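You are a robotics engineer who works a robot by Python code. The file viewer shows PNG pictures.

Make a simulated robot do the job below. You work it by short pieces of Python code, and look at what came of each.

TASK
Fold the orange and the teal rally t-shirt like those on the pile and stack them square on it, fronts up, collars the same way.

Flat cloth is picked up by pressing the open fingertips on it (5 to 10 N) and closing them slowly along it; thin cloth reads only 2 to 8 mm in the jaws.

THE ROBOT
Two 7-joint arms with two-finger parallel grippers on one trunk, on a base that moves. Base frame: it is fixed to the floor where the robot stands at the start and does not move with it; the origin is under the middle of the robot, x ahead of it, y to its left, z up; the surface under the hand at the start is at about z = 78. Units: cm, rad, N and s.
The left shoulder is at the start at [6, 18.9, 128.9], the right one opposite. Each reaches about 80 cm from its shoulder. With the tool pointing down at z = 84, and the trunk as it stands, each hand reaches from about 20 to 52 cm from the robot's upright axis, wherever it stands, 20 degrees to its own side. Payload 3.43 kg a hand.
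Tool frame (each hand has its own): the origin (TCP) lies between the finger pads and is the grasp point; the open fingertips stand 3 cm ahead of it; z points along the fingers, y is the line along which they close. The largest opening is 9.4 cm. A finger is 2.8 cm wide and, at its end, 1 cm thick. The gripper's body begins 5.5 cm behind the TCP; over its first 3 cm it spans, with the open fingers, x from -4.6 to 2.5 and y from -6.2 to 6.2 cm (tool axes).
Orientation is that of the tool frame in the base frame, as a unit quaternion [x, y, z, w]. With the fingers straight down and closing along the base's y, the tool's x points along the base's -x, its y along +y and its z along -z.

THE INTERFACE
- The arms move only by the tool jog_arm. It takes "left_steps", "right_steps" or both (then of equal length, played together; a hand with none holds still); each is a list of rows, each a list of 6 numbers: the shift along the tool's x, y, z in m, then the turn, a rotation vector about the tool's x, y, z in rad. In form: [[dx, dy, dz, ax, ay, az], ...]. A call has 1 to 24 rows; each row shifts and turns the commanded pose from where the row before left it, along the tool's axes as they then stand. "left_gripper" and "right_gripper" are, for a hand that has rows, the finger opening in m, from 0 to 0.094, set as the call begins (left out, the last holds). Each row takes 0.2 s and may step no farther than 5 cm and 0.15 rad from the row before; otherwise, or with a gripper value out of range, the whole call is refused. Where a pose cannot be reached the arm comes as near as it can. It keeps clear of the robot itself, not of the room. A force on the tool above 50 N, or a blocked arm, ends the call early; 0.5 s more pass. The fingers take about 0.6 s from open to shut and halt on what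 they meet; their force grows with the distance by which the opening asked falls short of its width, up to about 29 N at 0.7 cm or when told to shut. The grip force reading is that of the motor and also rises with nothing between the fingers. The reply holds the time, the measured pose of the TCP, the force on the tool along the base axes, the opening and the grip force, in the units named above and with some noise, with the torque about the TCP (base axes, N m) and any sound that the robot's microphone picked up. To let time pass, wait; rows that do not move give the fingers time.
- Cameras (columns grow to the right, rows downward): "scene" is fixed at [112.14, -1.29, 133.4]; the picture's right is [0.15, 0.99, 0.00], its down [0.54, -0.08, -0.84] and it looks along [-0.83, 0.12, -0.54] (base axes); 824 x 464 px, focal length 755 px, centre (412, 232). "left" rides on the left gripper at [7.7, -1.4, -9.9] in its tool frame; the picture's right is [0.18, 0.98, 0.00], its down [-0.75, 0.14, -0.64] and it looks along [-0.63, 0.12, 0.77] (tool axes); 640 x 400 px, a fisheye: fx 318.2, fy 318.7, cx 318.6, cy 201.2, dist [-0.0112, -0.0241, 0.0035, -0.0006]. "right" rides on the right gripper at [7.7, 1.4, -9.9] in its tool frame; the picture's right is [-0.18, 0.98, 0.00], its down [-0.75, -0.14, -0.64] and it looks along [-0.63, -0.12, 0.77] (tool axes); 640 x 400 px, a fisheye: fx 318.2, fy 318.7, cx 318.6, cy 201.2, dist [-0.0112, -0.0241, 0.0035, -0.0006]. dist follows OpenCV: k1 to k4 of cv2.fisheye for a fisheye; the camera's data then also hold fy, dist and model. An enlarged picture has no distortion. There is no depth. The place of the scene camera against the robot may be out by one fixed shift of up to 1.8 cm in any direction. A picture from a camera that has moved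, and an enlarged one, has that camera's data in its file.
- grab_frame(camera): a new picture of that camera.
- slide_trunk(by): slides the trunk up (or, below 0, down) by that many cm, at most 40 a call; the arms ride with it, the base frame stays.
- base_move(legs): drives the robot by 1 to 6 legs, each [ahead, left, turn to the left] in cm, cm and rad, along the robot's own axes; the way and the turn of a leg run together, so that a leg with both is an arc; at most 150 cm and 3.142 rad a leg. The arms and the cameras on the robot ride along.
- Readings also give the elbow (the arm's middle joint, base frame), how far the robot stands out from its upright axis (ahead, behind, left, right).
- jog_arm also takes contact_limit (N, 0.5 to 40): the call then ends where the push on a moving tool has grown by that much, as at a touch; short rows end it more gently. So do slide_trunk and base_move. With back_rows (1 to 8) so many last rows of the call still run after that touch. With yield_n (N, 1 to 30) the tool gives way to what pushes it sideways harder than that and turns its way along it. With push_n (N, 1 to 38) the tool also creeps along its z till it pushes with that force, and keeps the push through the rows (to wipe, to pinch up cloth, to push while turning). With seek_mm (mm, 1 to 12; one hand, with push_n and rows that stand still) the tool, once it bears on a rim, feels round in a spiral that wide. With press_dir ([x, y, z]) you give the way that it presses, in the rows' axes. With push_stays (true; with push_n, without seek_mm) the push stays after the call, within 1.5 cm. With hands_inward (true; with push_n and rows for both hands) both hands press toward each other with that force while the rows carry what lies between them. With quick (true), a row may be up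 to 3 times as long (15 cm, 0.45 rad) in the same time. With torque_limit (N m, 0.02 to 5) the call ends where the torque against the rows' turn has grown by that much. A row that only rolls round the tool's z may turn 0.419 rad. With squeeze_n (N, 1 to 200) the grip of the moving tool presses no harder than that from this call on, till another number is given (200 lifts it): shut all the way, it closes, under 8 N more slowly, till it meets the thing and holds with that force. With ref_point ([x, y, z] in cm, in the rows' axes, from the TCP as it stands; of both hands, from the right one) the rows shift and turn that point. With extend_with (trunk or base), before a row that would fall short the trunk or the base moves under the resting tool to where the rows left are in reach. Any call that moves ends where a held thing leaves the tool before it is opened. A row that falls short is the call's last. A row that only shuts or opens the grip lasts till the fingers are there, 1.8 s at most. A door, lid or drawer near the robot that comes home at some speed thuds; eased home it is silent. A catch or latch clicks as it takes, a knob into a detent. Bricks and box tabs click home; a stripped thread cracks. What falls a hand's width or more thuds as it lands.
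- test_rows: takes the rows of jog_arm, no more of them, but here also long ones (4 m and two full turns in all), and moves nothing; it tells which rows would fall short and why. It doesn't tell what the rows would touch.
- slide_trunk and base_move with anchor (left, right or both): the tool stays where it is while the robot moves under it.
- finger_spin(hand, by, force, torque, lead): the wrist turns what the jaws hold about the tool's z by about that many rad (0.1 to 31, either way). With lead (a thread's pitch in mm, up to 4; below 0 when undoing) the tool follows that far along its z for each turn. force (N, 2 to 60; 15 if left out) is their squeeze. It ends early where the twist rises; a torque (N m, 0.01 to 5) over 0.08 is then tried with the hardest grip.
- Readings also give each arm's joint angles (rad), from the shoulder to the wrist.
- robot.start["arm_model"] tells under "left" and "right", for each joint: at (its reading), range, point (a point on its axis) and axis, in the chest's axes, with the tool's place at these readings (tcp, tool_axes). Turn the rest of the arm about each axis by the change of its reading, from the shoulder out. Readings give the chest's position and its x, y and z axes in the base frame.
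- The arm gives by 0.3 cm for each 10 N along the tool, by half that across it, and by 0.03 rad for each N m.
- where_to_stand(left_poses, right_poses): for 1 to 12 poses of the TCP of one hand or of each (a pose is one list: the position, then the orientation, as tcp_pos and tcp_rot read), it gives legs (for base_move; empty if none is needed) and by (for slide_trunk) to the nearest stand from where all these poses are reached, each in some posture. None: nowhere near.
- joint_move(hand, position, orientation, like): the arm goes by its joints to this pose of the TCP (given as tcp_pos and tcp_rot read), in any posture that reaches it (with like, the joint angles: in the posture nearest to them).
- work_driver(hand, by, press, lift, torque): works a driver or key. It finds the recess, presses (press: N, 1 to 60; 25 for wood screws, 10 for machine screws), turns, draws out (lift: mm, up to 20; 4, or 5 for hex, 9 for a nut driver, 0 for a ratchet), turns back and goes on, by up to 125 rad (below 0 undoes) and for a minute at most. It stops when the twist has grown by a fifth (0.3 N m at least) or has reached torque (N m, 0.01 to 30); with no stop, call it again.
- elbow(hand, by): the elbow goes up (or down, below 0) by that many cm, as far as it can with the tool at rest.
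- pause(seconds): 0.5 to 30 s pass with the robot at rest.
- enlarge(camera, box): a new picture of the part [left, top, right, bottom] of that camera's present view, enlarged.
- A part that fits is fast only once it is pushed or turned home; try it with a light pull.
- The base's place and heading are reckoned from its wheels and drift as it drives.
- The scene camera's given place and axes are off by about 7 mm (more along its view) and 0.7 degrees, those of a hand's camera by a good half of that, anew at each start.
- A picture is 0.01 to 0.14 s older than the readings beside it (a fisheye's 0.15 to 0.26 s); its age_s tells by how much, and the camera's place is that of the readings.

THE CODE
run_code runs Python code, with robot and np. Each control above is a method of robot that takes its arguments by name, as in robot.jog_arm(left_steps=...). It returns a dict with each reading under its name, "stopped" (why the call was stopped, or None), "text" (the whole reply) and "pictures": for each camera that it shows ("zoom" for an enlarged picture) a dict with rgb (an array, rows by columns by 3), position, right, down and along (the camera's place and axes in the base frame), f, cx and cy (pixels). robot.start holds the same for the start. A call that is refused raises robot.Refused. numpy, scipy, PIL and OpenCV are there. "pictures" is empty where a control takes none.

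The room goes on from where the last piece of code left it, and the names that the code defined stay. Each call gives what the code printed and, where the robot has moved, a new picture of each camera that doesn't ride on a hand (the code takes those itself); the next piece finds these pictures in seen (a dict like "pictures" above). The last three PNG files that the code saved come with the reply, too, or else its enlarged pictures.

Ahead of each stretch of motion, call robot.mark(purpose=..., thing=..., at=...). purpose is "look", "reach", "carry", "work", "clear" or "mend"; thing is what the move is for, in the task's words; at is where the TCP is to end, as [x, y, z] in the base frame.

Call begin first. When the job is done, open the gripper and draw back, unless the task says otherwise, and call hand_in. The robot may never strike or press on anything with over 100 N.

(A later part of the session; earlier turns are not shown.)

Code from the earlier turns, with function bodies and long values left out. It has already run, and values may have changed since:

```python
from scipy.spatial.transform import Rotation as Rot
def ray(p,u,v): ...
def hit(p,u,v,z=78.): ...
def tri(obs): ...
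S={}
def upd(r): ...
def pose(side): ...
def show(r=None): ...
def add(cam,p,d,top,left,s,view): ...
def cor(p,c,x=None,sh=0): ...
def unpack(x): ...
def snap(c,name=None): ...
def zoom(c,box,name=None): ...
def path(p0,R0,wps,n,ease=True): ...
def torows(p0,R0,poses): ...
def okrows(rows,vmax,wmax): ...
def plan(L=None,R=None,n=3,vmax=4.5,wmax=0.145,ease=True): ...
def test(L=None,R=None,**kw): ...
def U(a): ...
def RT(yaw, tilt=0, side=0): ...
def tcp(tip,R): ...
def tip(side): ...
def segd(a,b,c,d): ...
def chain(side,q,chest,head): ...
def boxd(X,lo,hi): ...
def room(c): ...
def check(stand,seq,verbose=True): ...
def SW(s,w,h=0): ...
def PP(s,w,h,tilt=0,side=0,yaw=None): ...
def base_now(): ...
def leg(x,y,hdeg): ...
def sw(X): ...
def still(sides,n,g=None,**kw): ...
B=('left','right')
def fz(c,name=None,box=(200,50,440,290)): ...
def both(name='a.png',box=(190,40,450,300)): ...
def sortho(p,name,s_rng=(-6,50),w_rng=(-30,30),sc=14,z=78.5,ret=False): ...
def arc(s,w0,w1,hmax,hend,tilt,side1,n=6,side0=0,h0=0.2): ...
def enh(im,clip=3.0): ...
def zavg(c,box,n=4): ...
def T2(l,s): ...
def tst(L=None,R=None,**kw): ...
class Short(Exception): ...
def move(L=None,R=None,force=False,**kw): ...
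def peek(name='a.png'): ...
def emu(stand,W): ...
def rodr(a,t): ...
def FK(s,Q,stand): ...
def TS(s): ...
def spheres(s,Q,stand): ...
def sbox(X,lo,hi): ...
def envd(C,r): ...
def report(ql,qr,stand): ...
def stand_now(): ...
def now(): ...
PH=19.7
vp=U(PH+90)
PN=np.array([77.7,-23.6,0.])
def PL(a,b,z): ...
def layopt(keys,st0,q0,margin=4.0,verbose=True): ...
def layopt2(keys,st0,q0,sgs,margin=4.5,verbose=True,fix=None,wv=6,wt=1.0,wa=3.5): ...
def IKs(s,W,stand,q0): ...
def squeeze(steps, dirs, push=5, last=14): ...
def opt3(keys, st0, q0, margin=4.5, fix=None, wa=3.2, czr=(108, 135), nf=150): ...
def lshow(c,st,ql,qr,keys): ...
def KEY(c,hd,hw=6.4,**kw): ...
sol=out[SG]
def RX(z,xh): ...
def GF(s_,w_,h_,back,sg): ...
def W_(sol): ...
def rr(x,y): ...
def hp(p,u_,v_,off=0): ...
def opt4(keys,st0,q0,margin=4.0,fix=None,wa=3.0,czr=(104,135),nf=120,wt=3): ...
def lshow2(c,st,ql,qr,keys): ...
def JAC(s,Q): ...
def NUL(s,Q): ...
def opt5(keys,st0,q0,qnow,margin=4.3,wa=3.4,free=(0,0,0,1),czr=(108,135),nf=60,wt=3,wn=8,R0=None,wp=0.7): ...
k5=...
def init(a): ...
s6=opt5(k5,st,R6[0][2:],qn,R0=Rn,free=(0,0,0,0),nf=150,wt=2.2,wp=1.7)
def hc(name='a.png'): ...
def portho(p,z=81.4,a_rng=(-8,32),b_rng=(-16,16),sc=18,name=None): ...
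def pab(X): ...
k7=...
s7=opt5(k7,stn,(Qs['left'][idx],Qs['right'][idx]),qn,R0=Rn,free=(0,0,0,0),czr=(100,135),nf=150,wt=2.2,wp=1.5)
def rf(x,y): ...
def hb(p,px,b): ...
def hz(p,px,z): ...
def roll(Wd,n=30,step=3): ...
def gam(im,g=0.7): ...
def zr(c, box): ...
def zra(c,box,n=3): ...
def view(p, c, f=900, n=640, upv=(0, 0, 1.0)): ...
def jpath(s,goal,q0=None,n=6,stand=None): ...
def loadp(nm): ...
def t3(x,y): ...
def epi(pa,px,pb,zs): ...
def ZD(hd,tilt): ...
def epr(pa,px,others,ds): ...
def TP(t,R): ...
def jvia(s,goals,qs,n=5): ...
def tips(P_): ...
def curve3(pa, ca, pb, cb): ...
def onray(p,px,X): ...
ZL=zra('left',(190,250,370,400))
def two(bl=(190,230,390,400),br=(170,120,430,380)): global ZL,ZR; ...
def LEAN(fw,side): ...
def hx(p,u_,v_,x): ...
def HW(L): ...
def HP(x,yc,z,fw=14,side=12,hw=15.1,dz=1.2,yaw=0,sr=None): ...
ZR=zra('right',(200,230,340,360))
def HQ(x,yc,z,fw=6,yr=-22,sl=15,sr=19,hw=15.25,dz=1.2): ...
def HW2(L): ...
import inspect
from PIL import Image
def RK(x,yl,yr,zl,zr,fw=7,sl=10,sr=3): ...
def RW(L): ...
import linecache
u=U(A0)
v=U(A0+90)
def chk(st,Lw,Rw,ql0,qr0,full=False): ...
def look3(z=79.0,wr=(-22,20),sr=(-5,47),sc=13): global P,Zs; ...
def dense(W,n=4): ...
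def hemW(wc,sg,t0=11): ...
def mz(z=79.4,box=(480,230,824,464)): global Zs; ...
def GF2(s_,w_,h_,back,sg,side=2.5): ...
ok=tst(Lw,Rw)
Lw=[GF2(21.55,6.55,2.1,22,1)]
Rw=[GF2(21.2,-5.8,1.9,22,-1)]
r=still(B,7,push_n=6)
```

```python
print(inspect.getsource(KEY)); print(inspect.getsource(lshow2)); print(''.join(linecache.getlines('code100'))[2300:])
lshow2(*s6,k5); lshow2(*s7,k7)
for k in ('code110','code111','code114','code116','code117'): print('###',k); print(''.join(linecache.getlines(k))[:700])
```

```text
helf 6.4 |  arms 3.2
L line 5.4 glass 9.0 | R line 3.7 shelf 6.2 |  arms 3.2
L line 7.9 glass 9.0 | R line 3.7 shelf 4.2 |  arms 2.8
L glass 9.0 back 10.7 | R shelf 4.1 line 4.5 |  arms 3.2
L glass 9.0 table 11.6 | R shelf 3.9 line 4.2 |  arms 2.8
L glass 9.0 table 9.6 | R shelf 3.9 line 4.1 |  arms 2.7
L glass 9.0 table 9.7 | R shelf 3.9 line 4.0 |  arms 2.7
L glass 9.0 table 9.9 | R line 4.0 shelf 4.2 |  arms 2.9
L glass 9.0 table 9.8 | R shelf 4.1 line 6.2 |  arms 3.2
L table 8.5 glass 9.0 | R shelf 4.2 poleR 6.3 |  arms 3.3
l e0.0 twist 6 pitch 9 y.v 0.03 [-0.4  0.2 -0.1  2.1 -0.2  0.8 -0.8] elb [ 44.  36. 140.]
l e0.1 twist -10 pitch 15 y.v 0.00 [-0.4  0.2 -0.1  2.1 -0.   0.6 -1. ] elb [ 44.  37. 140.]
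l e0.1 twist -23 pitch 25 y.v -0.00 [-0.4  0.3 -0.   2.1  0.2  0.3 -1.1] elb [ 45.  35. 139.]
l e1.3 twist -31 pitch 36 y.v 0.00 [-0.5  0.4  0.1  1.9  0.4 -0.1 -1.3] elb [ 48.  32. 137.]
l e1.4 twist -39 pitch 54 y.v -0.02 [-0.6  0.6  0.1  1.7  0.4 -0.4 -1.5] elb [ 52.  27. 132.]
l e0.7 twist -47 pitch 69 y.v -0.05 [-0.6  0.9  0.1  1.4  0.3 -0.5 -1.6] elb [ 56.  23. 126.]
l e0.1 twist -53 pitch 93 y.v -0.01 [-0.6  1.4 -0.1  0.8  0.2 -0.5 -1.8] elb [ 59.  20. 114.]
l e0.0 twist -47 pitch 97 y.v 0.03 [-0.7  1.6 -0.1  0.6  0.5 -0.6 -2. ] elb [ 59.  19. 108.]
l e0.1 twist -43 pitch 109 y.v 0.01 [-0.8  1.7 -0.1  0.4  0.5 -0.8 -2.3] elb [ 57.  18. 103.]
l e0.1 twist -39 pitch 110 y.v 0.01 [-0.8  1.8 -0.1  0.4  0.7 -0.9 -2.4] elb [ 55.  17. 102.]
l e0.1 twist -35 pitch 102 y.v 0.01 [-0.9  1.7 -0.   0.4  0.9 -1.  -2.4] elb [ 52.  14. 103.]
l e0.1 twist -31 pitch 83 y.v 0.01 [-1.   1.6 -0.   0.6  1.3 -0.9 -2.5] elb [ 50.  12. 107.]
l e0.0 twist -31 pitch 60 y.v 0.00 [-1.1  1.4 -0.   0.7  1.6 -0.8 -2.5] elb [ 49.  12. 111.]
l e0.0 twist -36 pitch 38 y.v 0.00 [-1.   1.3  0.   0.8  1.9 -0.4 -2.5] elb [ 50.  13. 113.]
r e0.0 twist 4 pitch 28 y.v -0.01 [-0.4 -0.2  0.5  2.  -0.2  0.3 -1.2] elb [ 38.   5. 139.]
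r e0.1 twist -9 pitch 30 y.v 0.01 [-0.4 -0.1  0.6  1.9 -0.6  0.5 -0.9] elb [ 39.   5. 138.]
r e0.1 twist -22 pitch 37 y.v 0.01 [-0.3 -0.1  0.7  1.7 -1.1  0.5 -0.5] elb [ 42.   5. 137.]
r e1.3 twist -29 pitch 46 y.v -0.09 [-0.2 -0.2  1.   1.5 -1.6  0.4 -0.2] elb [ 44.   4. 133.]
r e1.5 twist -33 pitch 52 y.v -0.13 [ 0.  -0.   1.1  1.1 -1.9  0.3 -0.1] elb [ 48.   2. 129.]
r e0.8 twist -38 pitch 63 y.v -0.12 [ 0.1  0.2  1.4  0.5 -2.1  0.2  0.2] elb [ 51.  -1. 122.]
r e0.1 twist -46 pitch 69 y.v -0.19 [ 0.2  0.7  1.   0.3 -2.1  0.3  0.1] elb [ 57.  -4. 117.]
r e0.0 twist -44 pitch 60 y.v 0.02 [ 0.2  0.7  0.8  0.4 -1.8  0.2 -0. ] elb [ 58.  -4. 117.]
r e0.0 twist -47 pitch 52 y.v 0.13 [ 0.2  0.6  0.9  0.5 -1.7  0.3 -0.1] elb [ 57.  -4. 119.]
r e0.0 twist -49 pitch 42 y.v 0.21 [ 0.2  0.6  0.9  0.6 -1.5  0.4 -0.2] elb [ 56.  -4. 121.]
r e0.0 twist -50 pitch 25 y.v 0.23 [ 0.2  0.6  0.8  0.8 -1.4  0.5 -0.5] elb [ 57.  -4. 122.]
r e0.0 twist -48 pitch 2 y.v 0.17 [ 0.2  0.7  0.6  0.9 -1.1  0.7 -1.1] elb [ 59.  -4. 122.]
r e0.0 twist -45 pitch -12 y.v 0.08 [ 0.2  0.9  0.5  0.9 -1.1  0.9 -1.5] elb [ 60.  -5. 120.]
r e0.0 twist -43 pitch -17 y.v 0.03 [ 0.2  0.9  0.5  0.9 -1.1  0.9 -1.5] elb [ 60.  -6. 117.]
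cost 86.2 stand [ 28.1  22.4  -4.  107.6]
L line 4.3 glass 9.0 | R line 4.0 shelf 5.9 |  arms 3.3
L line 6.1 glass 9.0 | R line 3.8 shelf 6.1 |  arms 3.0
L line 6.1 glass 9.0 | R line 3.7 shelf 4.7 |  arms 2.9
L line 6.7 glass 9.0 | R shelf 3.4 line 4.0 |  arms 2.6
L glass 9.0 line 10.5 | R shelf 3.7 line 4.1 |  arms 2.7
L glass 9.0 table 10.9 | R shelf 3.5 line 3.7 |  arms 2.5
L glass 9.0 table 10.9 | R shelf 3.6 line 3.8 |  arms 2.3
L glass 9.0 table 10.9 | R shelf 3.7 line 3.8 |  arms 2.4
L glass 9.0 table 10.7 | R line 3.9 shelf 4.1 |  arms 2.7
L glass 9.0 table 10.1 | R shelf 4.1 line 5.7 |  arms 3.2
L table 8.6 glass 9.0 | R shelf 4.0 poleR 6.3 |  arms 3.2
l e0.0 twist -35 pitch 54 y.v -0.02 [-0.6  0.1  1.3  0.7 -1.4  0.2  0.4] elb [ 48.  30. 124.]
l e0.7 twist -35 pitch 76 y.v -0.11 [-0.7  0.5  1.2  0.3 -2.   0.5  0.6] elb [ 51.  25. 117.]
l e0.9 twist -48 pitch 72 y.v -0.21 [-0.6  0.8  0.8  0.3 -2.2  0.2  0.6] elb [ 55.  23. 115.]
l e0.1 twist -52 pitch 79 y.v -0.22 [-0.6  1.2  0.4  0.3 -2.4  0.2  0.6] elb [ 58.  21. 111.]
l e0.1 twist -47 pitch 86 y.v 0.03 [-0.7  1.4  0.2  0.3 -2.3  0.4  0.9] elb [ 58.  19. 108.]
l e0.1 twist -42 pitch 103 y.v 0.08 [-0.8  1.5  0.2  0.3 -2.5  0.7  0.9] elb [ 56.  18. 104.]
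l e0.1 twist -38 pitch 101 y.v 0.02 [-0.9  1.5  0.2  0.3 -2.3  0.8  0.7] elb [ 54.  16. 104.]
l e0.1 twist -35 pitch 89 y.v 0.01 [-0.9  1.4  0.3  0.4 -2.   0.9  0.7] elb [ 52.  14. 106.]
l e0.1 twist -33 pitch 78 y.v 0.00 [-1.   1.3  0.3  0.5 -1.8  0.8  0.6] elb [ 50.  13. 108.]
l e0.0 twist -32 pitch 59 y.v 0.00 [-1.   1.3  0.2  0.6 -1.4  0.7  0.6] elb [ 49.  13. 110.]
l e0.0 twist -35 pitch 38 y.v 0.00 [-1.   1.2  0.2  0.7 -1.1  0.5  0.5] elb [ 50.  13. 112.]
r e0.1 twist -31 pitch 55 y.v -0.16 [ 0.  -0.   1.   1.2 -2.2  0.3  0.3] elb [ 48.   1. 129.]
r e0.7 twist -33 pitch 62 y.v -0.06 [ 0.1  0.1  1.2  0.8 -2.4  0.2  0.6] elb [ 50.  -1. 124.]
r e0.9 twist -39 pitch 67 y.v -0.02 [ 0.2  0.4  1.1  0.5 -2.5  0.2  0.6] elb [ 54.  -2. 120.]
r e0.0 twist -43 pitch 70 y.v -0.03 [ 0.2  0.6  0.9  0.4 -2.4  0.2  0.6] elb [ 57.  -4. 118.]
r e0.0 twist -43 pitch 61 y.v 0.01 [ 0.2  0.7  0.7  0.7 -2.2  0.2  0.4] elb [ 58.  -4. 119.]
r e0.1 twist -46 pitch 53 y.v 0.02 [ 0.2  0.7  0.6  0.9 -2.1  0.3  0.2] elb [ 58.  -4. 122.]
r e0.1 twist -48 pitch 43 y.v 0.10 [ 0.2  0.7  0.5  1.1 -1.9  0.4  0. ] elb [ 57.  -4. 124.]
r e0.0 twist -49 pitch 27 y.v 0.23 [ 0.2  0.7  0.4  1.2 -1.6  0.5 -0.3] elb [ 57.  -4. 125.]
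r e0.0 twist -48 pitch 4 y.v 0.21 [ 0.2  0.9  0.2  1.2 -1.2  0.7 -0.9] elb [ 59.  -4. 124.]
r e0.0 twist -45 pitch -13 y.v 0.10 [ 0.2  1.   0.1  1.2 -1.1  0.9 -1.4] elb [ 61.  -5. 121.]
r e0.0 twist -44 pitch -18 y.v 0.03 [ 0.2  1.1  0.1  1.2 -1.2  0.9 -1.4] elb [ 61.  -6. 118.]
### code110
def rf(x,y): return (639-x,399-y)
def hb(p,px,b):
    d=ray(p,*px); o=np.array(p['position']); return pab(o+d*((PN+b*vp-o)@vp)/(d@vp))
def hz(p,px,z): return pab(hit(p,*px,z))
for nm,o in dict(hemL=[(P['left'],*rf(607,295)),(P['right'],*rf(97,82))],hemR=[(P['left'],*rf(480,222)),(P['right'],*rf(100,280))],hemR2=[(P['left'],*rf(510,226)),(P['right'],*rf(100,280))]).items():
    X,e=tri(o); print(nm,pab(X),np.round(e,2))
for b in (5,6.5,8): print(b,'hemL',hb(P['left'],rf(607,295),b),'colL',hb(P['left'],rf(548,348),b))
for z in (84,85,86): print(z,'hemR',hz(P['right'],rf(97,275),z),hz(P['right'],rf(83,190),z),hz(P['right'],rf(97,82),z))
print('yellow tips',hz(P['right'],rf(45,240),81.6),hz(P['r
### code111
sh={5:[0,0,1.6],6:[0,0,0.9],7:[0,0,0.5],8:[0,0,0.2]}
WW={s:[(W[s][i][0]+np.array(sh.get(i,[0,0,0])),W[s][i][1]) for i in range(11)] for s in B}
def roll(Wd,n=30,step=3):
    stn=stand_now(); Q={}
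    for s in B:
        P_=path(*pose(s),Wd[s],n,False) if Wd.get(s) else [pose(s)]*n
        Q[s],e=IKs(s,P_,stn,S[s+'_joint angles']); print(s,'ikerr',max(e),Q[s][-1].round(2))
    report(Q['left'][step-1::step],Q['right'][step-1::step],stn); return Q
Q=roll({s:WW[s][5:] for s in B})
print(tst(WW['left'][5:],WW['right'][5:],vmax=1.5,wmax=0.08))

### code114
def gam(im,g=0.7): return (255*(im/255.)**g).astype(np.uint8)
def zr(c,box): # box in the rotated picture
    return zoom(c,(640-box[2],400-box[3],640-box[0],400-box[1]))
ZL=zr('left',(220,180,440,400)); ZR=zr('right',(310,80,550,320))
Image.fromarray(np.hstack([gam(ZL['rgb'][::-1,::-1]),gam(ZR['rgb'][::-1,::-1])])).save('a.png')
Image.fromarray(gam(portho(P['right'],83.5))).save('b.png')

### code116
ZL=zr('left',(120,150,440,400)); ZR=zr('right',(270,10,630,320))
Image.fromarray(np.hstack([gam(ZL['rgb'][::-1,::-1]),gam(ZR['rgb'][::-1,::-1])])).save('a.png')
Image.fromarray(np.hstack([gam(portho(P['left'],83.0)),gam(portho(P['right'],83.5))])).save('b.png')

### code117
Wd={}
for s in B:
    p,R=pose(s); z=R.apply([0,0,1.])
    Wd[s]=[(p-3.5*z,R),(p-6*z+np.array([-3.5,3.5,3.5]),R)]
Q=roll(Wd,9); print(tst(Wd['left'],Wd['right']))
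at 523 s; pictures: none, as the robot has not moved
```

```python
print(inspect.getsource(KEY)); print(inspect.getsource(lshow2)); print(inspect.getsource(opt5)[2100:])
W0=W_(sol); print(sol[1])
for i in range(4):
    for s in B:
        p_,R_=W0[s][i]; print(i,s,(p_+3*R_.apply([0,0,1.])).round(1),R_.apply([0,0,1.]).round(2),R_.apply([0,1,0.]).round(2))
for k in k5: print(((k['L']+k['R'])/2).round(1),pab((k['L']+k['R'])/2),round(np.linalg.norm(k['L']-k['R']),1),k['V'].round(2),{a:b for a,b in k.items() if a not in 'LRV'})
```

```text
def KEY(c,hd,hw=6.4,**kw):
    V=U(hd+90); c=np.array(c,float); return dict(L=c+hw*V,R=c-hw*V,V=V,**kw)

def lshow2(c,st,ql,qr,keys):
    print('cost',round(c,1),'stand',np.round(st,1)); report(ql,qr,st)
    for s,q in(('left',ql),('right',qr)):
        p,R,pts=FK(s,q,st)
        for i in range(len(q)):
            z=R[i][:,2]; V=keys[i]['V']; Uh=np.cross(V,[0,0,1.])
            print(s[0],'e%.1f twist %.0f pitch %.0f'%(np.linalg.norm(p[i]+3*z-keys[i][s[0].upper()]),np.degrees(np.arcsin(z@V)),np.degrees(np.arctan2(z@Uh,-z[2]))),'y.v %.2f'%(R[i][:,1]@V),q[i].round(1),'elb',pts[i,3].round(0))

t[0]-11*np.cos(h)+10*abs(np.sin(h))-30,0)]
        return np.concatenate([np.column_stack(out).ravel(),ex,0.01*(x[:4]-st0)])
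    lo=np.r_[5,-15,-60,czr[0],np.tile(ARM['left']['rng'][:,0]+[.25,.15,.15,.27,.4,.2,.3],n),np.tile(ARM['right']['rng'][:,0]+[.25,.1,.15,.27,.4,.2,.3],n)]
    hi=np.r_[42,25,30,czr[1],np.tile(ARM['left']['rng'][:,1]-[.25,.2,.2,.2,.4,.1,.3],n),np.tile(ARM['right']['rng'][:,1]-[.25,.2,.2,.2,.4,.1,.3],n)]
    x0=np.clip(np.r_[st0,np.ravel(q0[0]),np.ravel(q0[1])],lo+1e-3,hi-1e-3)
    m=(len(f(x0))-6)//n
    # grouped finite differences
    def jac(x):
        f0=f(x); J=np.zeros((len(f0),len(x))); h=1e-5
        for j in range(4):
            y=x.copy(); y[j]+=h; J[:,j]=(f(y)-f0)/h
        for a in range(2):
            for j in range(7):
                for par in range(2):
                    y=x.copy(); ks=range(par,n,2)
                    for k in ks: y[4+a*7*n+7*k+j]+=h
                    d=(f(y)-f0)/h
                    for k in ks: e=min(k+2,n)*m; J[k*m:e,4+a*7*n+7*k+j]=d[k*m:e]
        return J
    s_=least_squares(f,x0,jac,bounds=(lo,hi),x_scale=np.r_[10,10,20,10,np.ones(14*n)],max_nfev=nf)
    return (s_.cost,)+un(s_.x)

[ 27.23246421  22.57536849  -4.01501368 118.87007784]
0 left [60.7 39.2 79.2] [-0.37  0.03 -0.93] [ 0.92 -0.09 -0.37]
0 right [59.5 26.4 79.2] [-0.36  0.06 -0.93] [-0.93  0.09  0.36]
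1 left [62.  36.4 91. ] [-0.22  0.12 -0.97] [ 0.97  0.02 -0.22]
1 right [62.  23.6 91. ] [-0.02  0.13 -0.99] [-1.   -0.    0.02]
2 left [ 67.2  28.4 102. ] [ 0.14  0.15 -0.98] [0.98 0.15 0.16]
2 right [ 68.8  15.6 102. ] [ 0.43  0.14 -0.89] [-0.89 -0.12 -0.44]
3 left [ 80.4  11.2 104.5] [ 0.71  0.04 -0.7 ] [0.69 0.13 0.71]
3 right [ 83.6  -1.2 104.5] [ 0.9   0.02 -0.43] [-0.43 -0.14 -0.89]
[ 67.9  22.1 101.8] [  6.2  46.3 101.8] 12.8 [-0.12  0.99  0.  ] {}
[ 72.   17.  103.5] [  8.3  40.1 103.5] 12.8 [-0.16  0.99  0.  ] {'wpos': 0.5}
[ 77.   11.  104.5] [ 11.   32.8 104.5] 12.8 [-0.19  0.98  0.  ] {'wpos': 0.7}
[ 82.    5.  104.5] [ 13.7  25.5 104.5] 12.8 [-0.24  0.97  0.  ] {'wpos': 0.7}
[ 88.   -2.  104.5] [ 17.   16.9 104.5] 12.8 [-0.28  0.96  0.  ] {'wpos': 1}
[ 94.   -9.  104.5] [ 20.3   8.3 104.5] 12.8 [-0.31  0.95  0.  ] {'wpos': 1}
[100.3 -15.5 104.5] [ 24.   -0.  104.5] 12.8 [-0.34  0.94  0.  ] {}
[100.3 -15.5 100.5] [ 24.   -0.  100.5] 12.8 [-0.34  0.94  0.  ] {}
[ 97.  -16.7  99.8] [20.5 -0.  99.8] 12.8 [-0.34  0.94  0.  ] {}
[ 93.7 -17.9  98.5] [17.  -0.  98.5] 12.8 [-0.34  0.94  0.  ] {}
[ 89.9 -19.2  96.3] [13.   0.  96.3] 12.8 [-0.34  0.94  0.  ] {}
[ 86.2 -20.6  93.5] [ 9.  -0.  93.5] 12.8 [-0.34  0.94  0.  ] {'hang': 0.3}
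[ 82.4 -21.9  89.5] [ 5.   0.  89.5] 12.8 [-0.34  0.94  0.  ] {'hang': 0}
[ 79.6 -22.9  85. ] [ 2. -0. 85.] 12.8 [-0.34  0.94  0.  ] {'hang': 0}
at 523 s; pictures: none, as the robot has not moved
```

```python
ka=KEY([62.3,26.3,89.5],0,6.15); kb=KEY([68,22,102.3],7,6.2)
Wd={s:[TP(ka[s[0].upper()],W0[s][1][1]),TP(kb[s[0].upper()],W0[s][2][1])] for s in B}
Q=roll(Wd,n=18,step=3); print(tst(Wd['left'],Wd['right'],vmax=2.2,wmax=0.1)); print(np.array(Q['left'])[:,5].round(2),np.array(Q['right'])[:,5].round(2))
```

```text
left ikerr 0.0 [-0.43  0.27  0.34  1.98 -0.39  0.54 -0.57]
right ikerr 0.0 [-0.42  0.01  0.69  1.99  0.83 -0.02 -2.21]
L line 9.0 glass 9.2 | R table 10.3 line 11.2 |  arms 2.6
L glass 9.2 line 10.0 | R shelf 11.6 line 12.9 |  arms 2.4
L glass 9.2 line 10.2 | R shelf 11.6 line 14.6 |  arms 2.4
L glass 9.2 line 11.0 | R shelf 11.6 line 16.1 |  arms 2.5
L glass 9.2 line 11.4 | R shelf 11.6 line 14.0 |  arms 2.6
L glass 9.2 line 9.3 | R line 11.2 shelf 11.6 |  arms 2.7
(True, 'every row is in reach')
[0.7  0.65 0.6  0.56 0.53 0.51 0.49 0.47 0.46 0.45 0.45 0.45 0.46 0.47
 0.48 0.5  0.51 0.54] [ 0.77  0.67  0.58  0.5   0.42  0.34  0.27  0.21  0.16  0.12  0.09  0.06
  0.04  0.02  0.01 -0.01 -0.01 -0.02]
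at 523 s; pictures: scene
```

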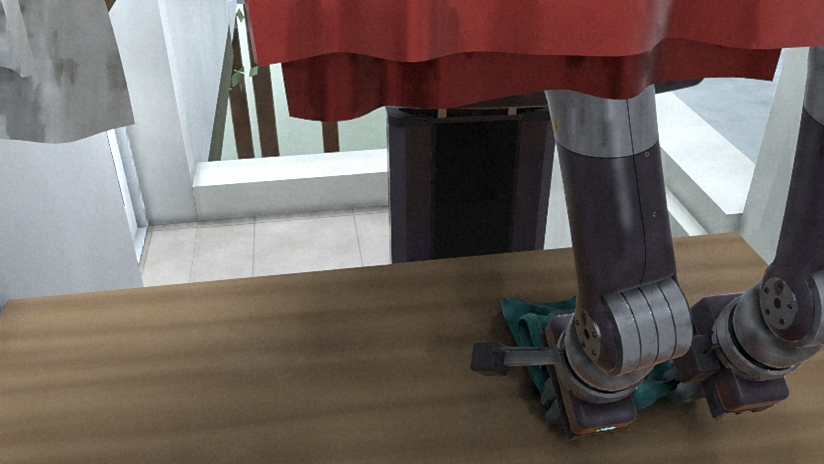

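```python
Rr2=Rot.from_rotvec(U(97)*np.radians(10))*W0['right'][2][1]; print(Rr2.apply([0,0,1.]).round(2))
Rr1=Rot.from_rotvec(U(90)*np.radians(5))*W0['right'][1][1]
Wd['right']=[TP(ka['R'],Rr1),TP(kb['R'],Rr2)]
Q=roll(Wd,n=18,step=6); ok=tst(Wd['left'],Wd['right'],vmax=2.2,wmax=0.1); print(ok); print(np.array(Q['right'])[:,5].round(2))
if ok[0] and Q['right'][-1][5]>0.08:
    robot.mark(purpose='carry',thing='folded teal rally t-shirt to the pile',at=[float(x) for x in PL(3.3,-6,90)])
    r=move(Wd['left'],Wd['right'],vmax=2.2,wmax=0.1)
    P=hc('b.png'); Zs=zavg('scene',(470,160,760,460)); Image.fromarray(enh(gam(Zs['rgb']),2)).save('c.png')
```

```text
[ 0.27  0.12 -0.96]
left ikerr 0.0 [-0.43  0.27  0.34  1.98 -0.39  0.54 -0.57]
right ikerr 0.0 [-0.39  0.5  -0.12  2.31  0.2   0.16 -1.59]
L glass 9.2 line 10.0 | R shelf 11.6 line 11.8 |  arms 2.5
L glass 9.2 line 11.0 | R shelf 11.6 line 13.5 |  arms 2.2
L glass 9.2 line 9.3 | R line 9.3 shelf 11.6 |  arms 1.9
(True, 'every row is in reach')
[0.79 0.7  0.62 0.54 0.48 0.41 0.35 0.3  0.27 0.24 0.22 0.21 0.19 0.18
 0.17 0.17 0.16 0.16]
left [ 66.66  27.63 105.07] z [ 0.14  0.15 -0.98] y [0.98 0.14 0.16] F [0.0, -1.0, 0.2] gap 0.7 g 21.2 elb [48.6, 33.09, 146.8] q [-0.44  0.24  0.36  1.99 -0.4   0.53 -0.56]
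right [ 67.96  15.43 104.99] z [ 0.26  0.12 -0.96] y [-0.95 -0.13 -0.27] F [0.0, 1.2, -0.6] gap 0.68 g 22.9 elb [48.01, 8.23, 147.8] q [-0.39  0.47 -0.08  2.28  0.16  0.18 -1.55]
base [27.39, 22.61, -0.068] chest [27.87, 22.28, 119.82] t 526.2
err {'left': (array([-0.18, -0.07, -0.17]), 0.011), 'right': (array([ 0.01, -0.05, -0.18]), 0.009)}
at 528 s; pictures: scene, b.png, c.png
```

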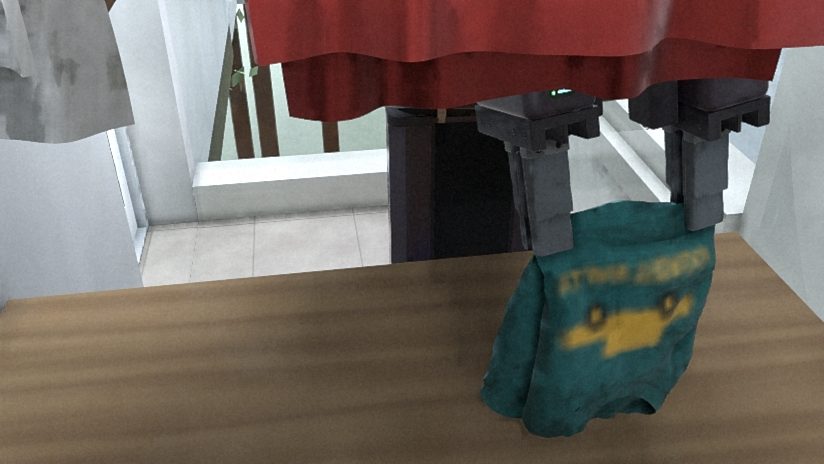

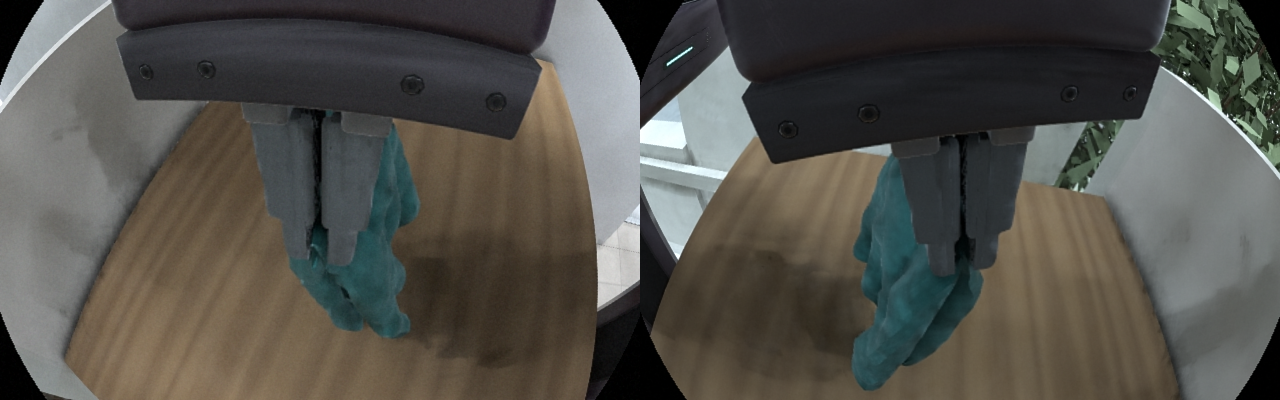

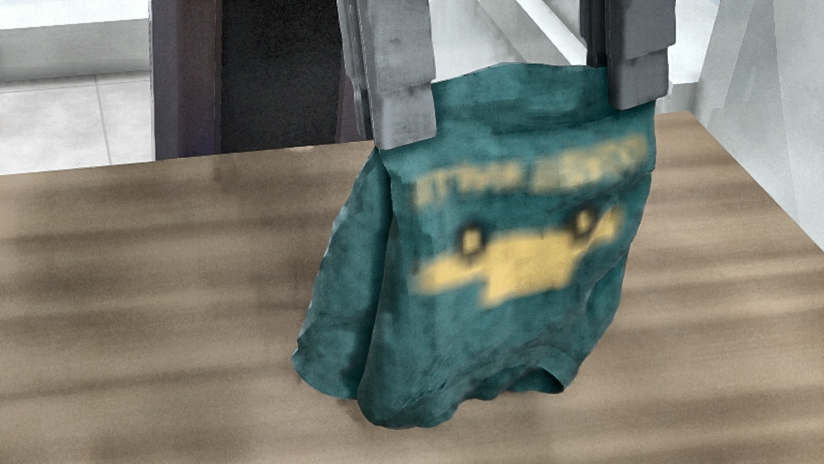

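```python
two((250,110,490,350),(160,140,420,400))
print(tip('left'),tip('right'))
```

```text
[ 67.08806482  28.06528341 102.13277531] [ 68.74286897  15.78065831 102.11525568]
at 528 s; pictures: a.png
```

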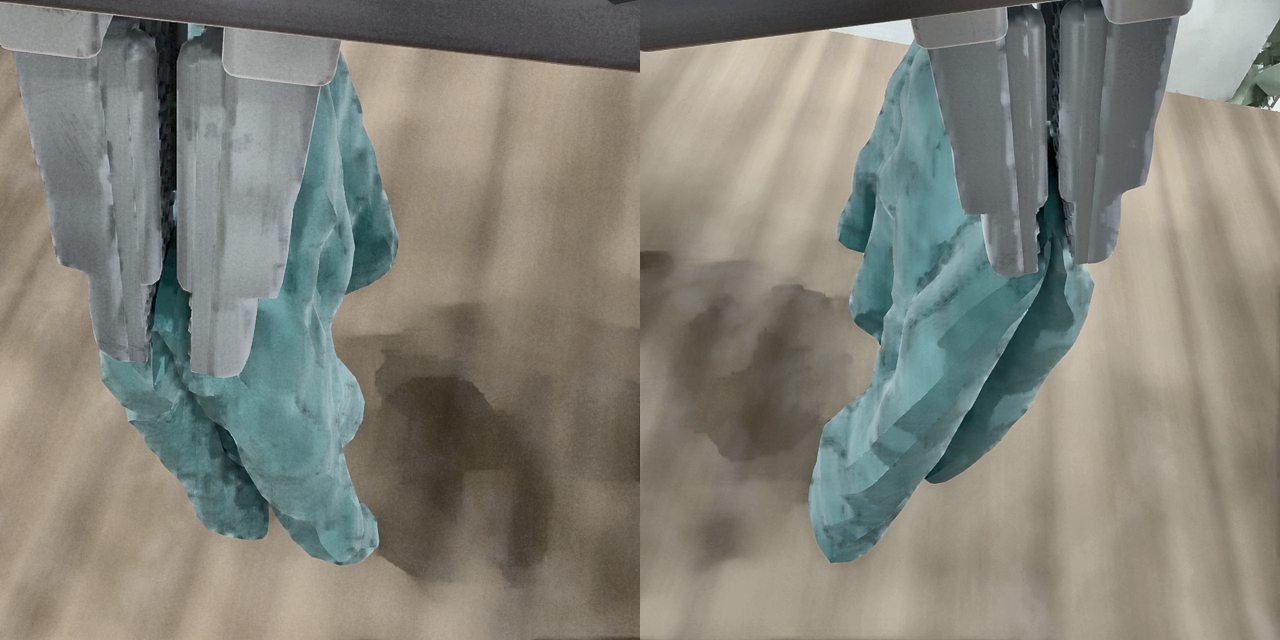

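```python
for nm,o in dict(hemR=[(Zs,296,365),(ZR,*rr(195,560))],hemR2=[(Zs,320,392),(ZR,*rr(175,520))],hemR3=[(ZL,*rr(396,255)),(ZR,*rr(190,555))],colR=[(Zs,385,425),(ZR,*rr(292,482))],colL=[(Zs,567,390),(ZL,*rr(240,535))],hemL=[(ZR,*rr(200,243)),(ZL,*rr(360,555))]).items():
    X,e=tri(o); print(nm,X.round(1),np.round(e,2))
```

```text
hemR [64.8 12.4 84.4] [0.01 0.01]
hemR2 [63.6 14.5 80.7] [0.16 0.16]
hemR3 [64.1 13.2 81.3] [0.41 0.41]
colR [68.5 16.3 82.5] [0.5 0.5]
colL [67.5 28.7 82. ] [0.52 0.52]
hemL [62.4 28.5 82.3] [0.33 0.33]
at 528 s; pictures: none, as the robot has not moved
```

```python
import time
st=list(stand_now()); st[3]=108.3
qn={}
for s in B:
    q=np.array(S[s+'_joint angles'])
    for cz in np.linspace(stand_now()[3],st[3],8)[1:]:
        q=IKs(s,[pose(s)],st[:3]+[cz],q)[0][0]
    qn[s]=q; print(s,q.round(2))
Rn={s:pose(s)[1].as_matrix() for s in B}
hw=6.2; ZC=105.4
def mk(ZC,dz=0):
    return [dict(L=tip('left'),R=tip('right'),V=U(97.5)),KEY([73,18.5,104],9,hw,wpos=.6),KEY([79,14.5,105],11,hw,wpos=.6),KEY([85.5,10,ZC],13,hw,wpos=.8),KEY(PL(22,21,ZC),16,hw,wpos=1.5),KEY(PL(24.3,13.5,ZC),18,hw,wpos=3),KEY(PL(24.5,6.5,ZC),19,hw,wpos=3),KEY(PL(24.2,0.4,ZC-.1),PH,hw),
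     KEY(PL(21,0.4,103.4+dz),PH,hw),KEY(PL(17,0.4,101.4+dz),PH,hw),KEY(PL(13,0.4,99+dz),PH,hw),KEY(PL(9,0.4,96+dz),PH,hw,hang=0.3),KEY(PL(5.3,0.4,92+dz),PH,hw,hang=0),KEY(PL(3.3,0.4,87.7),PH,6.25,hang=0)]
k8=mk(ZC)
def ini(j,s):
    a=s7[j]; q0=qn[s]
    return np.array([q0,q0+(a[0]-q0)*0.35,q0+(a[0]-q0)*0.7,a[0],a[1],a[2],(a[2]+a[3])/2,a[3],a[5],a[6],a[7],a[8],a[9],a[10]])
t0=time.time()
s8=opt5(k8,st,(ini(2,'left'),ini(3,'right')),qn,R0=Rn,free=(0,0,0,0),czr=(100,135),nf=150,wt=2.2,wp=1.5); lshow2(*s8,k8); print(time.time()-t0)
```

```text
left [-0.44  0.1   0.18  1.94 -0.26  0.88 -0.75]
right [-0.39  0.29 -0.22  2.21  0.05  0.58 -1.43]
cost 103.7 stand [ 27.9  22.3  -3.9 108.3]
L glass 9.2 line 9.5 | R line 9.7 table 11.6 |  arms 3.0
L line 7.0 glass 9.2 | R line 7.8 table 11.6 |  arms 3.2
L line 5.8 glass 9.2 | R line 4.2 table 11.6 |  arms 3.2
L line 4.1 glass 9.2 | R line 3.7 shelf 11.5 |  arms 3.1
L line 4.2 glass 9.2 | R line 3.6 shelf 10.1 |  arms 3.1
L line 4.2 glass 9.2 | R line 3.9 shelf 10.3 |  arms 3.2
L line 4.1 glass 9.2 | R line 3.9 shelf 6.6 |  arms 2.9
L line 4.1 glass 9.2 | R shelf 3.5 line 4.1 |  arms 2.7
L glass 9.2 line 9.7 | R shelf 3.3 line 3.7 |  arms 2.3
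L glass 9.2 table 11.6 | R shelf 3.4 line 3.5 |  arms 1.9
L glass 9.2 table 11.6 | R line 3.5 shelf 3.8 |  arms 2.0
L glass 9.2 table 11.6 | R line 3.8 shelf 3.9 |  arms 2.4
L glass 9.2 table 10.7 | R shelf 4.2 line 4.2 |  arms 3.1
L table 8.0 glass 9.2 | R shelf 4.0 poleR 7.2 |  arms 3.2
l e0.0 twist 3 pitch 9 y.v 0.02 [-0.4  0.1  0.2  1.9 -0.2  0.8 -0.8] elb [ 43.  37. 139.]
l e0.2 twist -3 pitch 23 y.v 0.07 [-0.5  0.   0.3  1.9 -0.4  0.6 -0.6] elb [ 42.  36. 139.]
l e0.5 twist -14 pitch 42 y.v 0.02 [-0.5 -0.1  0.6  1.8 -1.2  0.3  0.2] elb [ 42.  36. 137.]
l e1.9 twist -21 pitch 53 y.v -0.00 [-0.5 -0.2  1.1  1.3 -1.7  0.3  0.6] elb [ 45.  34. 131.]
l e0.5 twist -31 pitch 71 y.v -0.05 [-0.6  0.   1.4  0.8 -2.3  0.4  1. ] elb [ 49.  30. 124.]
l e0.1 twist -42 pitch 73 y.v -0.03 [-0.6  0.4  1.2  0.4 -2.5  0.3  1.1] elb [ 52.  28. 120.]
l e0.1 twist -49 pitch 69 y.v -0.03 [-0.6  0.7  0.9  0.3 -2.4  0.2  1.1] elb [ 56.  25. 117.]
l e0.1 twist -55 pitch 69 y.v -0.08 [-0.6  1.1  0.4  0.3 -2.5  0.   1.1] elb [ 59.  22. 113.]
l e0.2 twist -44 pitch 97 y.v 0.17 [-0.7  1.3  0.4  0.3 -2.5  0.6  1.1] elb [ 56.  19. 109.]
l e0.2 twist -40 pitch 106 y.v 0.12 [-0.8  1.4  0.4  0.3 -2.5  0.9  0.9] elb [ 54.  17. 106.]
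l e0.2 twist -40 pitch 96 y.v 0.03 [-0.9  1.2  0.5  0.4 -2.3  0.9  0.9] elb [ 52.  16. 109.]
l e0.1 twist -36 pitch 82 y.v 0.01 [-1.   1.2  0.4  0.5 -1.9  0.9  0.7] elb [ 50.  14. 110.]
l e0.0 twist -33 pitch 69 y.v 0.00 [-1.1  1.3  0.3  0.5 -1.7  0.8  0.7] elb [ 48.  13. 110.]
l e0.0 twist -32 pitch 60 y.v -0.00 [-1.1  1.3  0.3  0.5 -1.5  0.8  0.7] elb [ 48.  12. 109.]
r e0.0 twist 5 pitch 18 y.v 0.01 [-0.4  0.2 -0.2  2.2  0.1  0.5 -1.4] elb [ 40.   6. 140.]
r e0.2 twist -2 pitch 38 y.v -0.01 [-0.3  0.2 -0.1  2.3 -0.7  0.1 -0.8] elb [ 40.   5. 140.]
r e0.5 twist -10 pitch 45 y.v -0.02 [-0.3 -0.1  0.5  1.9 -1.5  0.2 -0.1] elb [ 41.   5. 137.]
r e1.9 twist -20 pitch 57 y.v -0.15 [-0.2 -0.2  1.1  1.3 -2.1  0.3  0.3] elb [ 44.   5. 131.]
r e0.6 twist -27 pitch 68 y.v -0.16 [-0.1 -0.1  1.4  0.8 -2.5  0.3  0.6] elb [ 47.   3. 125.]
r e0.1 twist -34 pitch 72 y.v -0.02 [ 0.   0.2  1.4  0.5 -2.5  0.3  0.8] elb [ 51.   1. 121.]
r e0.1 twist -39 pitch 74 y.v 0.01 [ 0.1  0.4  1.2  0.4 -2.5  0.3  0.8] elb [ 54.  -1. 119.]
r e0.1 twist -43 pitch 74 y.v -0.03 [ 0.2  0.6  1.   0.3 -2.5  0.2  0.7] elb [ 56.  -4. 117.]
r e0.1 twist -46 pitch 64 y.v 0.03 [ 0.2  0.5  1.   0.6 -2.3  0.3  0.5] elb [ 55.  -4. 120.]
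r e0.1 twist -50 pitch 51 y.v 0.09 [ 0.2  0.5  0.8  0.9 -2.   0.4  0.2] elb [ 55.  -4. 124.]
r e0.0 twist -52 pitch 33 y.v 0.23 [ 0.2  0.6  0.6  1.1 -1.7  0.5 -0. ] elb [ 56.  -4. 125.]
r e0.0 twist -51 pitch 13 y.v 0.27 [ 0.2  0.7  0.4  1.2 -1.4  0.6 -0.5] elb [ 57.  -4. 125.]
r e0.0 twist -46 pitch -11 y.v 0.15 [ 0.2  0.9  0.2  1.2 -1.1  0.8 -1.3] elb [ 60.  -4. 123.]
r e0.0 twist -45 pitch -16 y.v 0.04 [ 0.2  1.   0.2  1.1 -1.1  0.9 -1.4] elb [ 61.  -5. 120.]
2.274324417114258
at 528 s; pictures: none, as the robot has not moved
```

```python
r=upd(robot.slide_trunk(by=108.5-S['chest position'][2],anchor='both')); print(r['stopped']); show()
st=list(stand_now()); qn={s:np.array(S[s+'_joint angles']) for s in B}; Rn={s:pose(s)[1].as_matrix() for s in B}
k8=mk(ZC)
s8=opt5(k8,st,s8[2:],qn,R0=Rn,free=(0,0,0,0),czr=(100,135),nf=200,wt=2.2,wp=1.5,wa=3.8); print(s8[0])
W=W_(s8)
Q=roll({s:W[s][1:] for s in B},n=60,step=4)
print(tst(W['left'][1:8],W['right'][1:8],vmax=2.4,wmax=0.1))
```

```text
None
left [ 66.65  27.65 105.19] z [ 0.14  0.15 -0.98] y [0.98 0.14 0.16] F [-0.1, -1.0, 0.2] gap 0.7 g 20.4 elb [42.98, 36.18, 139.29] q [-0.44  0.1   0.17  1.95 -0.26  0.89 -0.75]
right [ 67.97  15.45 105.04] z [ 0.26  0.12 -0.96] y [-0.95 -0.12 -0.28] F [0.1, 1.2, -0.5] gap 0.68 g 22.9 elb [40.8, 5.79, 140.0] q [-0.39  0.27 -0.19  2.2   0.06  0.58 -1.44]
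base [27.39, 22.61, -0.068] chest [27.79, 22.28, 108.66] t 530.3
120.62841120319061
left ikerr 0.0 [-1.07  1.3   0.41  0.37 -1.44  0.76  0.57]
right ikerr 0.0 [ 0.21  0.96  0.29  1.07 -1.11  0.86 -1.45]
L line 7.5 glass 9.2 | R line 8.5 table 12.0 |  arms 2.7
L line 6.6 glass 9.2 | R line 6.2 table 12.0 |  arms 3.4
L line 5.7 glass 9.2 | R line 3.3 table 12.0 |  arms 5.0
L line 4.2 glass 9.1 | R line 3.3 shelf 10.8 |  arms 4.7
L line 3.8 glass 9.2 | R line 3.5 shelf 10.0 |  arms 4.6
L line 4.0 glass 9.2 | R line 3.6 shelf 11.1 |  arms 4.4
L line 4.2 glass 9.2 | R line 3.6 shelf 8.1 |  arms 4.7
L line 4.1 glass 9.2 | R line 3.8 shelf 4.6 |  arms 4.9
L line 4.0 glass 9.2 | R shelf 3.2 line 3.6 |  arms 3.8
L line 7.6 glass 9.2 | R line 3.4 shelf 3.5 |  arms 2.5
L glass 9.2 line 11.1 | R line 3.6 shelf 3.6 |  arms 2.0
L glass 9.2 table 11.9 | R line 3.7 shelf 3.8 |  arms 1.0
L glass 9.2 table 11.9 | R line 3.5 shelf 3.8 |  arms 0.6
L glass 9.2 table 11.3 | R shelf 4.0 line 4.1 |  arms 2.2
L table 8.1 glass 9.2 | R shelf 4.0 poleR 7.2 |  arms 3.3
(True, 'every row is in reach')
at 531 s; pictures: scene
```

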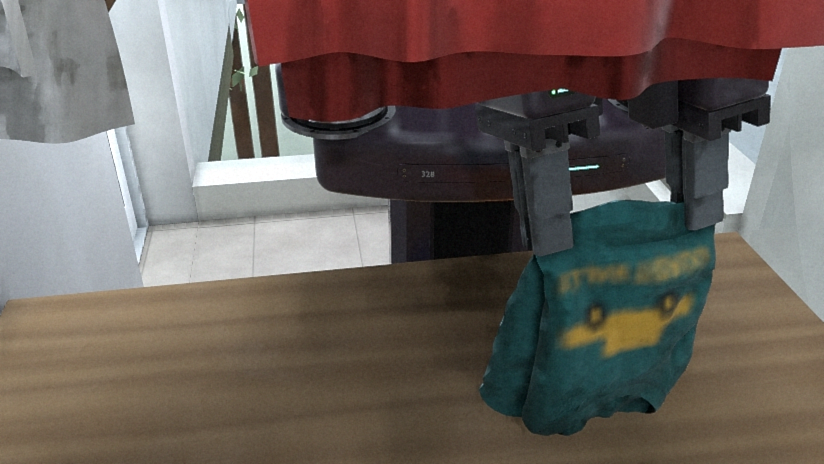

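```python
robot.mark(purpose='carry',thing='folded teal rally t-shirt to the pile',at=[float(a) for a in W['right'][-1][0]])
r=move(W['left'][1:5],W['right'][1:5],vmax=2.3,wmax=0.1)
print(pab(tip('left')),pab(tip('right')))
P=hc('b.png')
```

```text
left [ 86.89  10.3  105.31] z [ 0.92 -0.27 -0.3 ] y [0.31 0.03 0.95] F [0.4, -0.8, -0.3] gap 0.65 g 25.6 elb [48.5, 30.5, 124.51] q [-0.58  0.05  1.3   0.83 -2.25  0.44  0.96]
right [ 90.19  -1.84 105.72] z [ 0.92 -0.21 -0.34] y [-0.38 -0.27 -0.88] F [-1.4, 2.9, 0.2] gap 0.68 g 21.6 elb [49.6, 2.8, 129.82] q [-0.05  0.12  0.89  1.35 -2.7   0.48  0.89]
base [27.39, 22.61, -0.068] chest [27.87, 22.19, 108.16] t 535.0
err {'left': (array([ 0.07, -0.16, -0.35]), 0.008), 'right': (array([-0.06, -0.09, -0.04]), 0.008)}
[ 22.4  27.1 104.4] [ 21.5  14.8 104.7]
at 536 s; pictures: scene, b.png
```

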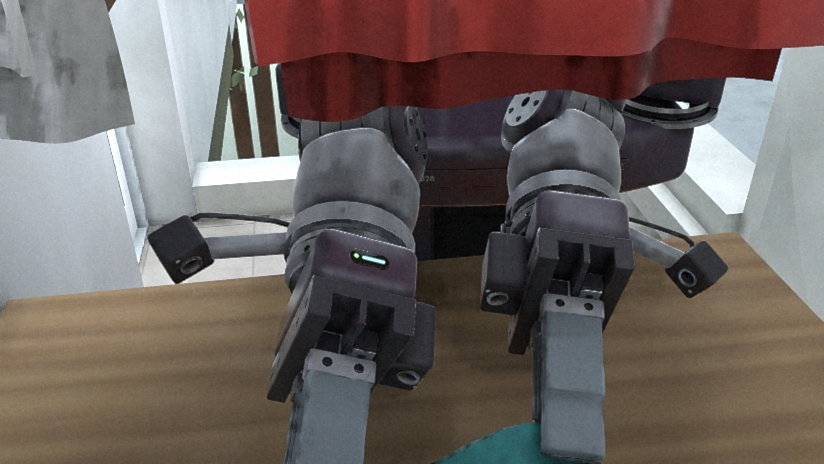

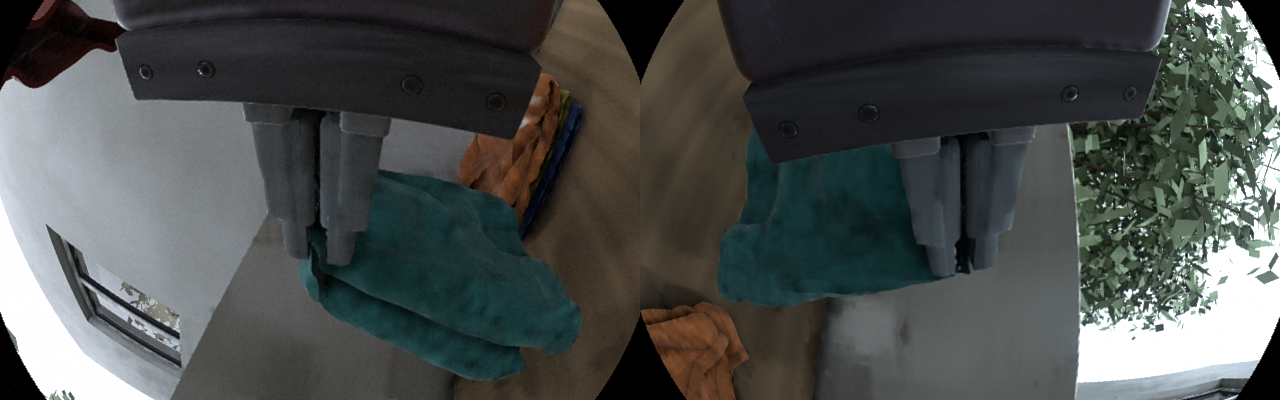

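```python
def hb(p,px,b):
    d=ray(p,*px); o=np.array(p['position']); return pab(o+d*((PN+b*vp-o)@vp)/(d@vp))
for nm,o in dict(hemR=[(P['left'],*rf(515,207)),(P['right'],*rf(83,295))],hemR2=[(P['left'],*rf(505,198)),(P['right'],*rf(83,295))],hemM=[(P['left'],*rf(521,250)),(P['right'],*rf(80,245))],hemL=[(P['left'],*rf(578,335)),(P['right'],*rf(109,135))]).items():
    X,e=tri(o); print(nm,pab(X),np.round(e,2))
for b in (26,27.5,29): print(b,'hemL',hb(P['left'],rf(570,345),b),'colL',hb(P['left'],rf(520,370),b),hb(P['left'],rf(485,379),b))
for b in (12,13.5,15): print(b,'hemR',hb(P['right'],rf(83,297),b),'colR',hb(P['right'],rf(135,305),b))
for z in (82.5,83.5,84.5): print(z,'orange',[pab(hit(P['right'],*rf(*px),z)) for px in [(107,357),(65,303),(90,380),(10,310)]])
Pc1={c:P[c] for c in B}
qn={s:np.array(S[s+'_joint angles']) for s in B}; Rn={s:pose(s)[1].as_matrix() for s in B}; st=list(stand_now())
k9=[dict(L=tip('left'),R=tip('right'),V=U(106))]+mk(ZC)[5:]
s9=opt5(k9,st,(s8[2][4:],s8[3][4:]),qn,R0=Rn,free=(0,0,0,0),czr=(100,135),nf=300,wt=2.2,wp=1.5,wa=3.6,wn=12); lshow2(*s9,k9)
W=W_(s9); Q=roll({s:W[s][1:] for s in B},n=48,step=4)
```

```text
hemR [18.4 11.  85. ] [0.71 0.71]
hemR2 [17.9 11.2 86.8] [0.45 0.45]
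hemM [20.5 14.7 83.3] [0.69 0.69]
hemL [23.  26.1 81.5] [0.08 0.08]
26 hemL [24.2 26.  81.4] colL [27.6 26.  85.2] [29.1 26.  88.1]
27.5 hemL [23.5 27.5 83.8] colL [26.5 27.5 87.3] [27.9 27.5 89.9]
29 hemL [22.7 29.  86.3] colL [25.4 29.  89.4] [26.7 29.  91.6]
12 hemR [14.9 12.  94.3] colR [16.2 12.  97.7]
13.5 hemR [ 10.3  13.5 104.3] colR [ 10.8  13.5 105.6]
15 hemR [  5.8  15.  114.3] colR [  5.5  15.  113.5]
82.5 orange [array([22.2,  4.2, 82.5]), array([18.2,  9.7, 82.5]), array([19.6,  2.2, 82.5]), array([12.2,  9.1, 82.5])]
83.5 orange [array([21.7,  4.6, 83.5]), array([17.8,  9.9, 83.5]), array([19.2,  2.6, 83.5]), array([12. ,  9.3, 83.5])]
84.5 orange [array([21.2,  4.9, 84.5]), array([17.5, 10.1, 84.5]), array([18.8,  3.1, 84.5]), array([11.9,  9.5, 84.5])]
cost 101.3 stand [ 27.9  22.2  -3.9 108.2]
L line 4.6 glass 9.3 | R line 3.5 shelf 10.2 |  arms 3.2
L line 4.0 glass 9.3 | R line 3.5 shelf 10.8 |  arms 3.0
L line 4.0 glass 9.3 | R line 3.7 shelf 6.8 |  arms 2.9
L line 4.0 glass 9.3 | R shelf 3.6 line 4.3 |  arms 2.8
L glass 9.3 line 9.5 | R shelf 3.2 line 3.8 |  arms 2.4
L glass 9.3 table 11.4 | R shelf 3.3 line 3.5 |  arms 2.1
L glass 9.3 table 11.4 | R line 3.5 shelf 3.8 |  arms 2.2
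L glass 9.3 table 11.4 | R line 3.8 shelf 3.9 |  arms 2.5
L glass 9.3 table 10.4 | R shelf 4.1 line 4.2 |  arms 3.3
L table 7.4 glass 9.3 | R shelf 4.0 poleR 7.2 |  arms 3.3
l e0.1 twist -34 pitch 70 y.v -0.05 [-0.5  0.   1.4  0.8 -2.4  0.4  1.1] elb [ 49.  31. 123.]
l e0.2 twist -43 pitch 69 y.v 0.08 [-0.5  0.4  1.2  0.4 -2.5  0.2  1.3] elb [ 53.  28. 120.]
l e0.1 twist -49 pitch 69 y.v 0.06 [-0.6  0.7  0.9  0.3 -2.5  0.1  1.3] elb [ 56.  25. 117.]
l e0.1 twist -55 pitch 68 y.v 0.10 [-0.6  1.1  0.4  0.3 -2.4  0.   1.3] elb [ 59.  22. 113.]
l e0.2 twist -45 pitch 96 y.v 0.16 [-0.7  1.2  0.5  0.3 -2.5  0.6  1.1] elb [ 56.  19. 109.]
l e0.2 twist -40 pitch 106 y.v 0.15 [-0.8  1.3  0.4  0.3 -2.5  0.9  1. ] elb [ 54.  17. 106.]
l e0.2 twist -42 pitch 96 y.v 0.03 [-0.9  1.2  0.5  0.4 -2.3  0.9  0.9] elb [ 52.  16. 109.]
l e0.1 twist -37 pitch 84 y.v -0.00 [-1.   1.2  0.5  0.5 -2.   0.9  0.8] elb [ 50.  14. 110.]
l e0.0 twist -33 pitch 71 y.v 0.00 [-1.1  1.2  0.4  0.5 -1.7  0.8  0.7] elb [ 48.  13. 110.]
l e0.0 twist -33 pitch 63 y.v -0.00 [-1.1  1.3  0.3  0.5 -1.6  0.8  0.7] elb [ 48.  12. 108.]
r e0.1 twist -30 pitch 66 y.v -0.13 [-0.1  0.1  1.   1.2 -2.5  0.4  0.7] elb [ 50.   3. 129.]
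r e0.2 twist -36 pitch 70 y.v 0.04 [ 0.   0.2  1.1  0.8 -2.5  0.4  0.8] elb [ 52.   1. 124.]
r e0.1 twist -40 pitch 73 y.v 0.16 [ 0.1  0.4  1.2  0.5 -2.5  0.3  1. ] elb [ 54.  -2. 120.]
r e0.1 twist -43 pitch 74 y.v 0.10 [ 0.2  0.6  1.   0.3 -2.5  0.2  0.9] elb [ 56.  -4. 117.]
r e0.1 twist -45 pitch 65 y.v 0.03 [ 0.2  0.5  0.9  0.6 -2.3  0.3  0.6] elb [ 55.  -4. 120.]
r e0.1 twist -50 pitch 51 y.v 0.13 [ 0.2  0.5  0.8  0.9 -2.   0.4  0.3] elb [ 55.  -4. 124.]
r e0.0 twist -52 pitch 33 y.v 0.28 [ 0.2  0.6  0.6  1.1 -1.7  0.5  0. ] elb [ 56.  -4. 125.]
r e0.0 twist -51 pitch 13 y.v 0.27 [ 0.2  0.7  0.4  1.2 -1.4  0.6 -0.5] elb [ 57.  -4. 125.]
r e0.0 twist -46 pitch -11 y.v 0.17 [ 0.2  0.9  0.2  1.1 -1.1  0.8 -1.3] elb [ 60.  -4. 123.]
r e0.0 twist -44 pitch -16 y.v 0.06 [ 0.2  1.   0.2  1.1 -1.1  0.9 -1.4] elb [ 60.  -5. 120.]
left ikerr 0.0 [-1.08  1.3   0.37  0.47 -1.56  0.78  0.68]
right ikerr 0.0 [ 0.21  1.05  0.05  1.25 -1.14  0.85 -1.4 ]
L line 3.8 glass 9.3 | R line 3.6 shelf 11.2 |  arms 3.3
L line 4.1 glass 9.3 | R line 3.4 shelf 8.8 |  arms 3.5
L line 4.0 glass 9.3 | R line 3.6 shelf 5.5 |  arms 3.7
L line 3.9 glass 9.3 | R shelf 3.2 line 3.3 |  arms 3.1
L line 5.8 glass 9.3 | R shelf 3.2 line 3.5 |  arms 2.6
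L line 7.8 glass 9.3 | R shelf 3.5 line 3.5 |  arms 2.3
L glass 9.3 line 10.3 | R line 3.6 shelf 3.7 |  arms 2.1
L glass 9.3 table 11.4 | R line 3.7 shelf 3.8 |  arms 1.2
L glass 9.3 table 11.4 | R line 3.5 shelf 3.8 |  arms 0.8
L glass 9.3 table 11.4 | R line 3.5 shelf 3.9 |  arms 1.1
L glass 9.3 table 10.5 | R shelf 4.1 line 4.2 |  arms 2.7
L table 7.4 glass 9.3 | R shelf 3.9 line 7.0 |  arms 3.3
at 536 s; pictures: none, as the robot has not moved
```

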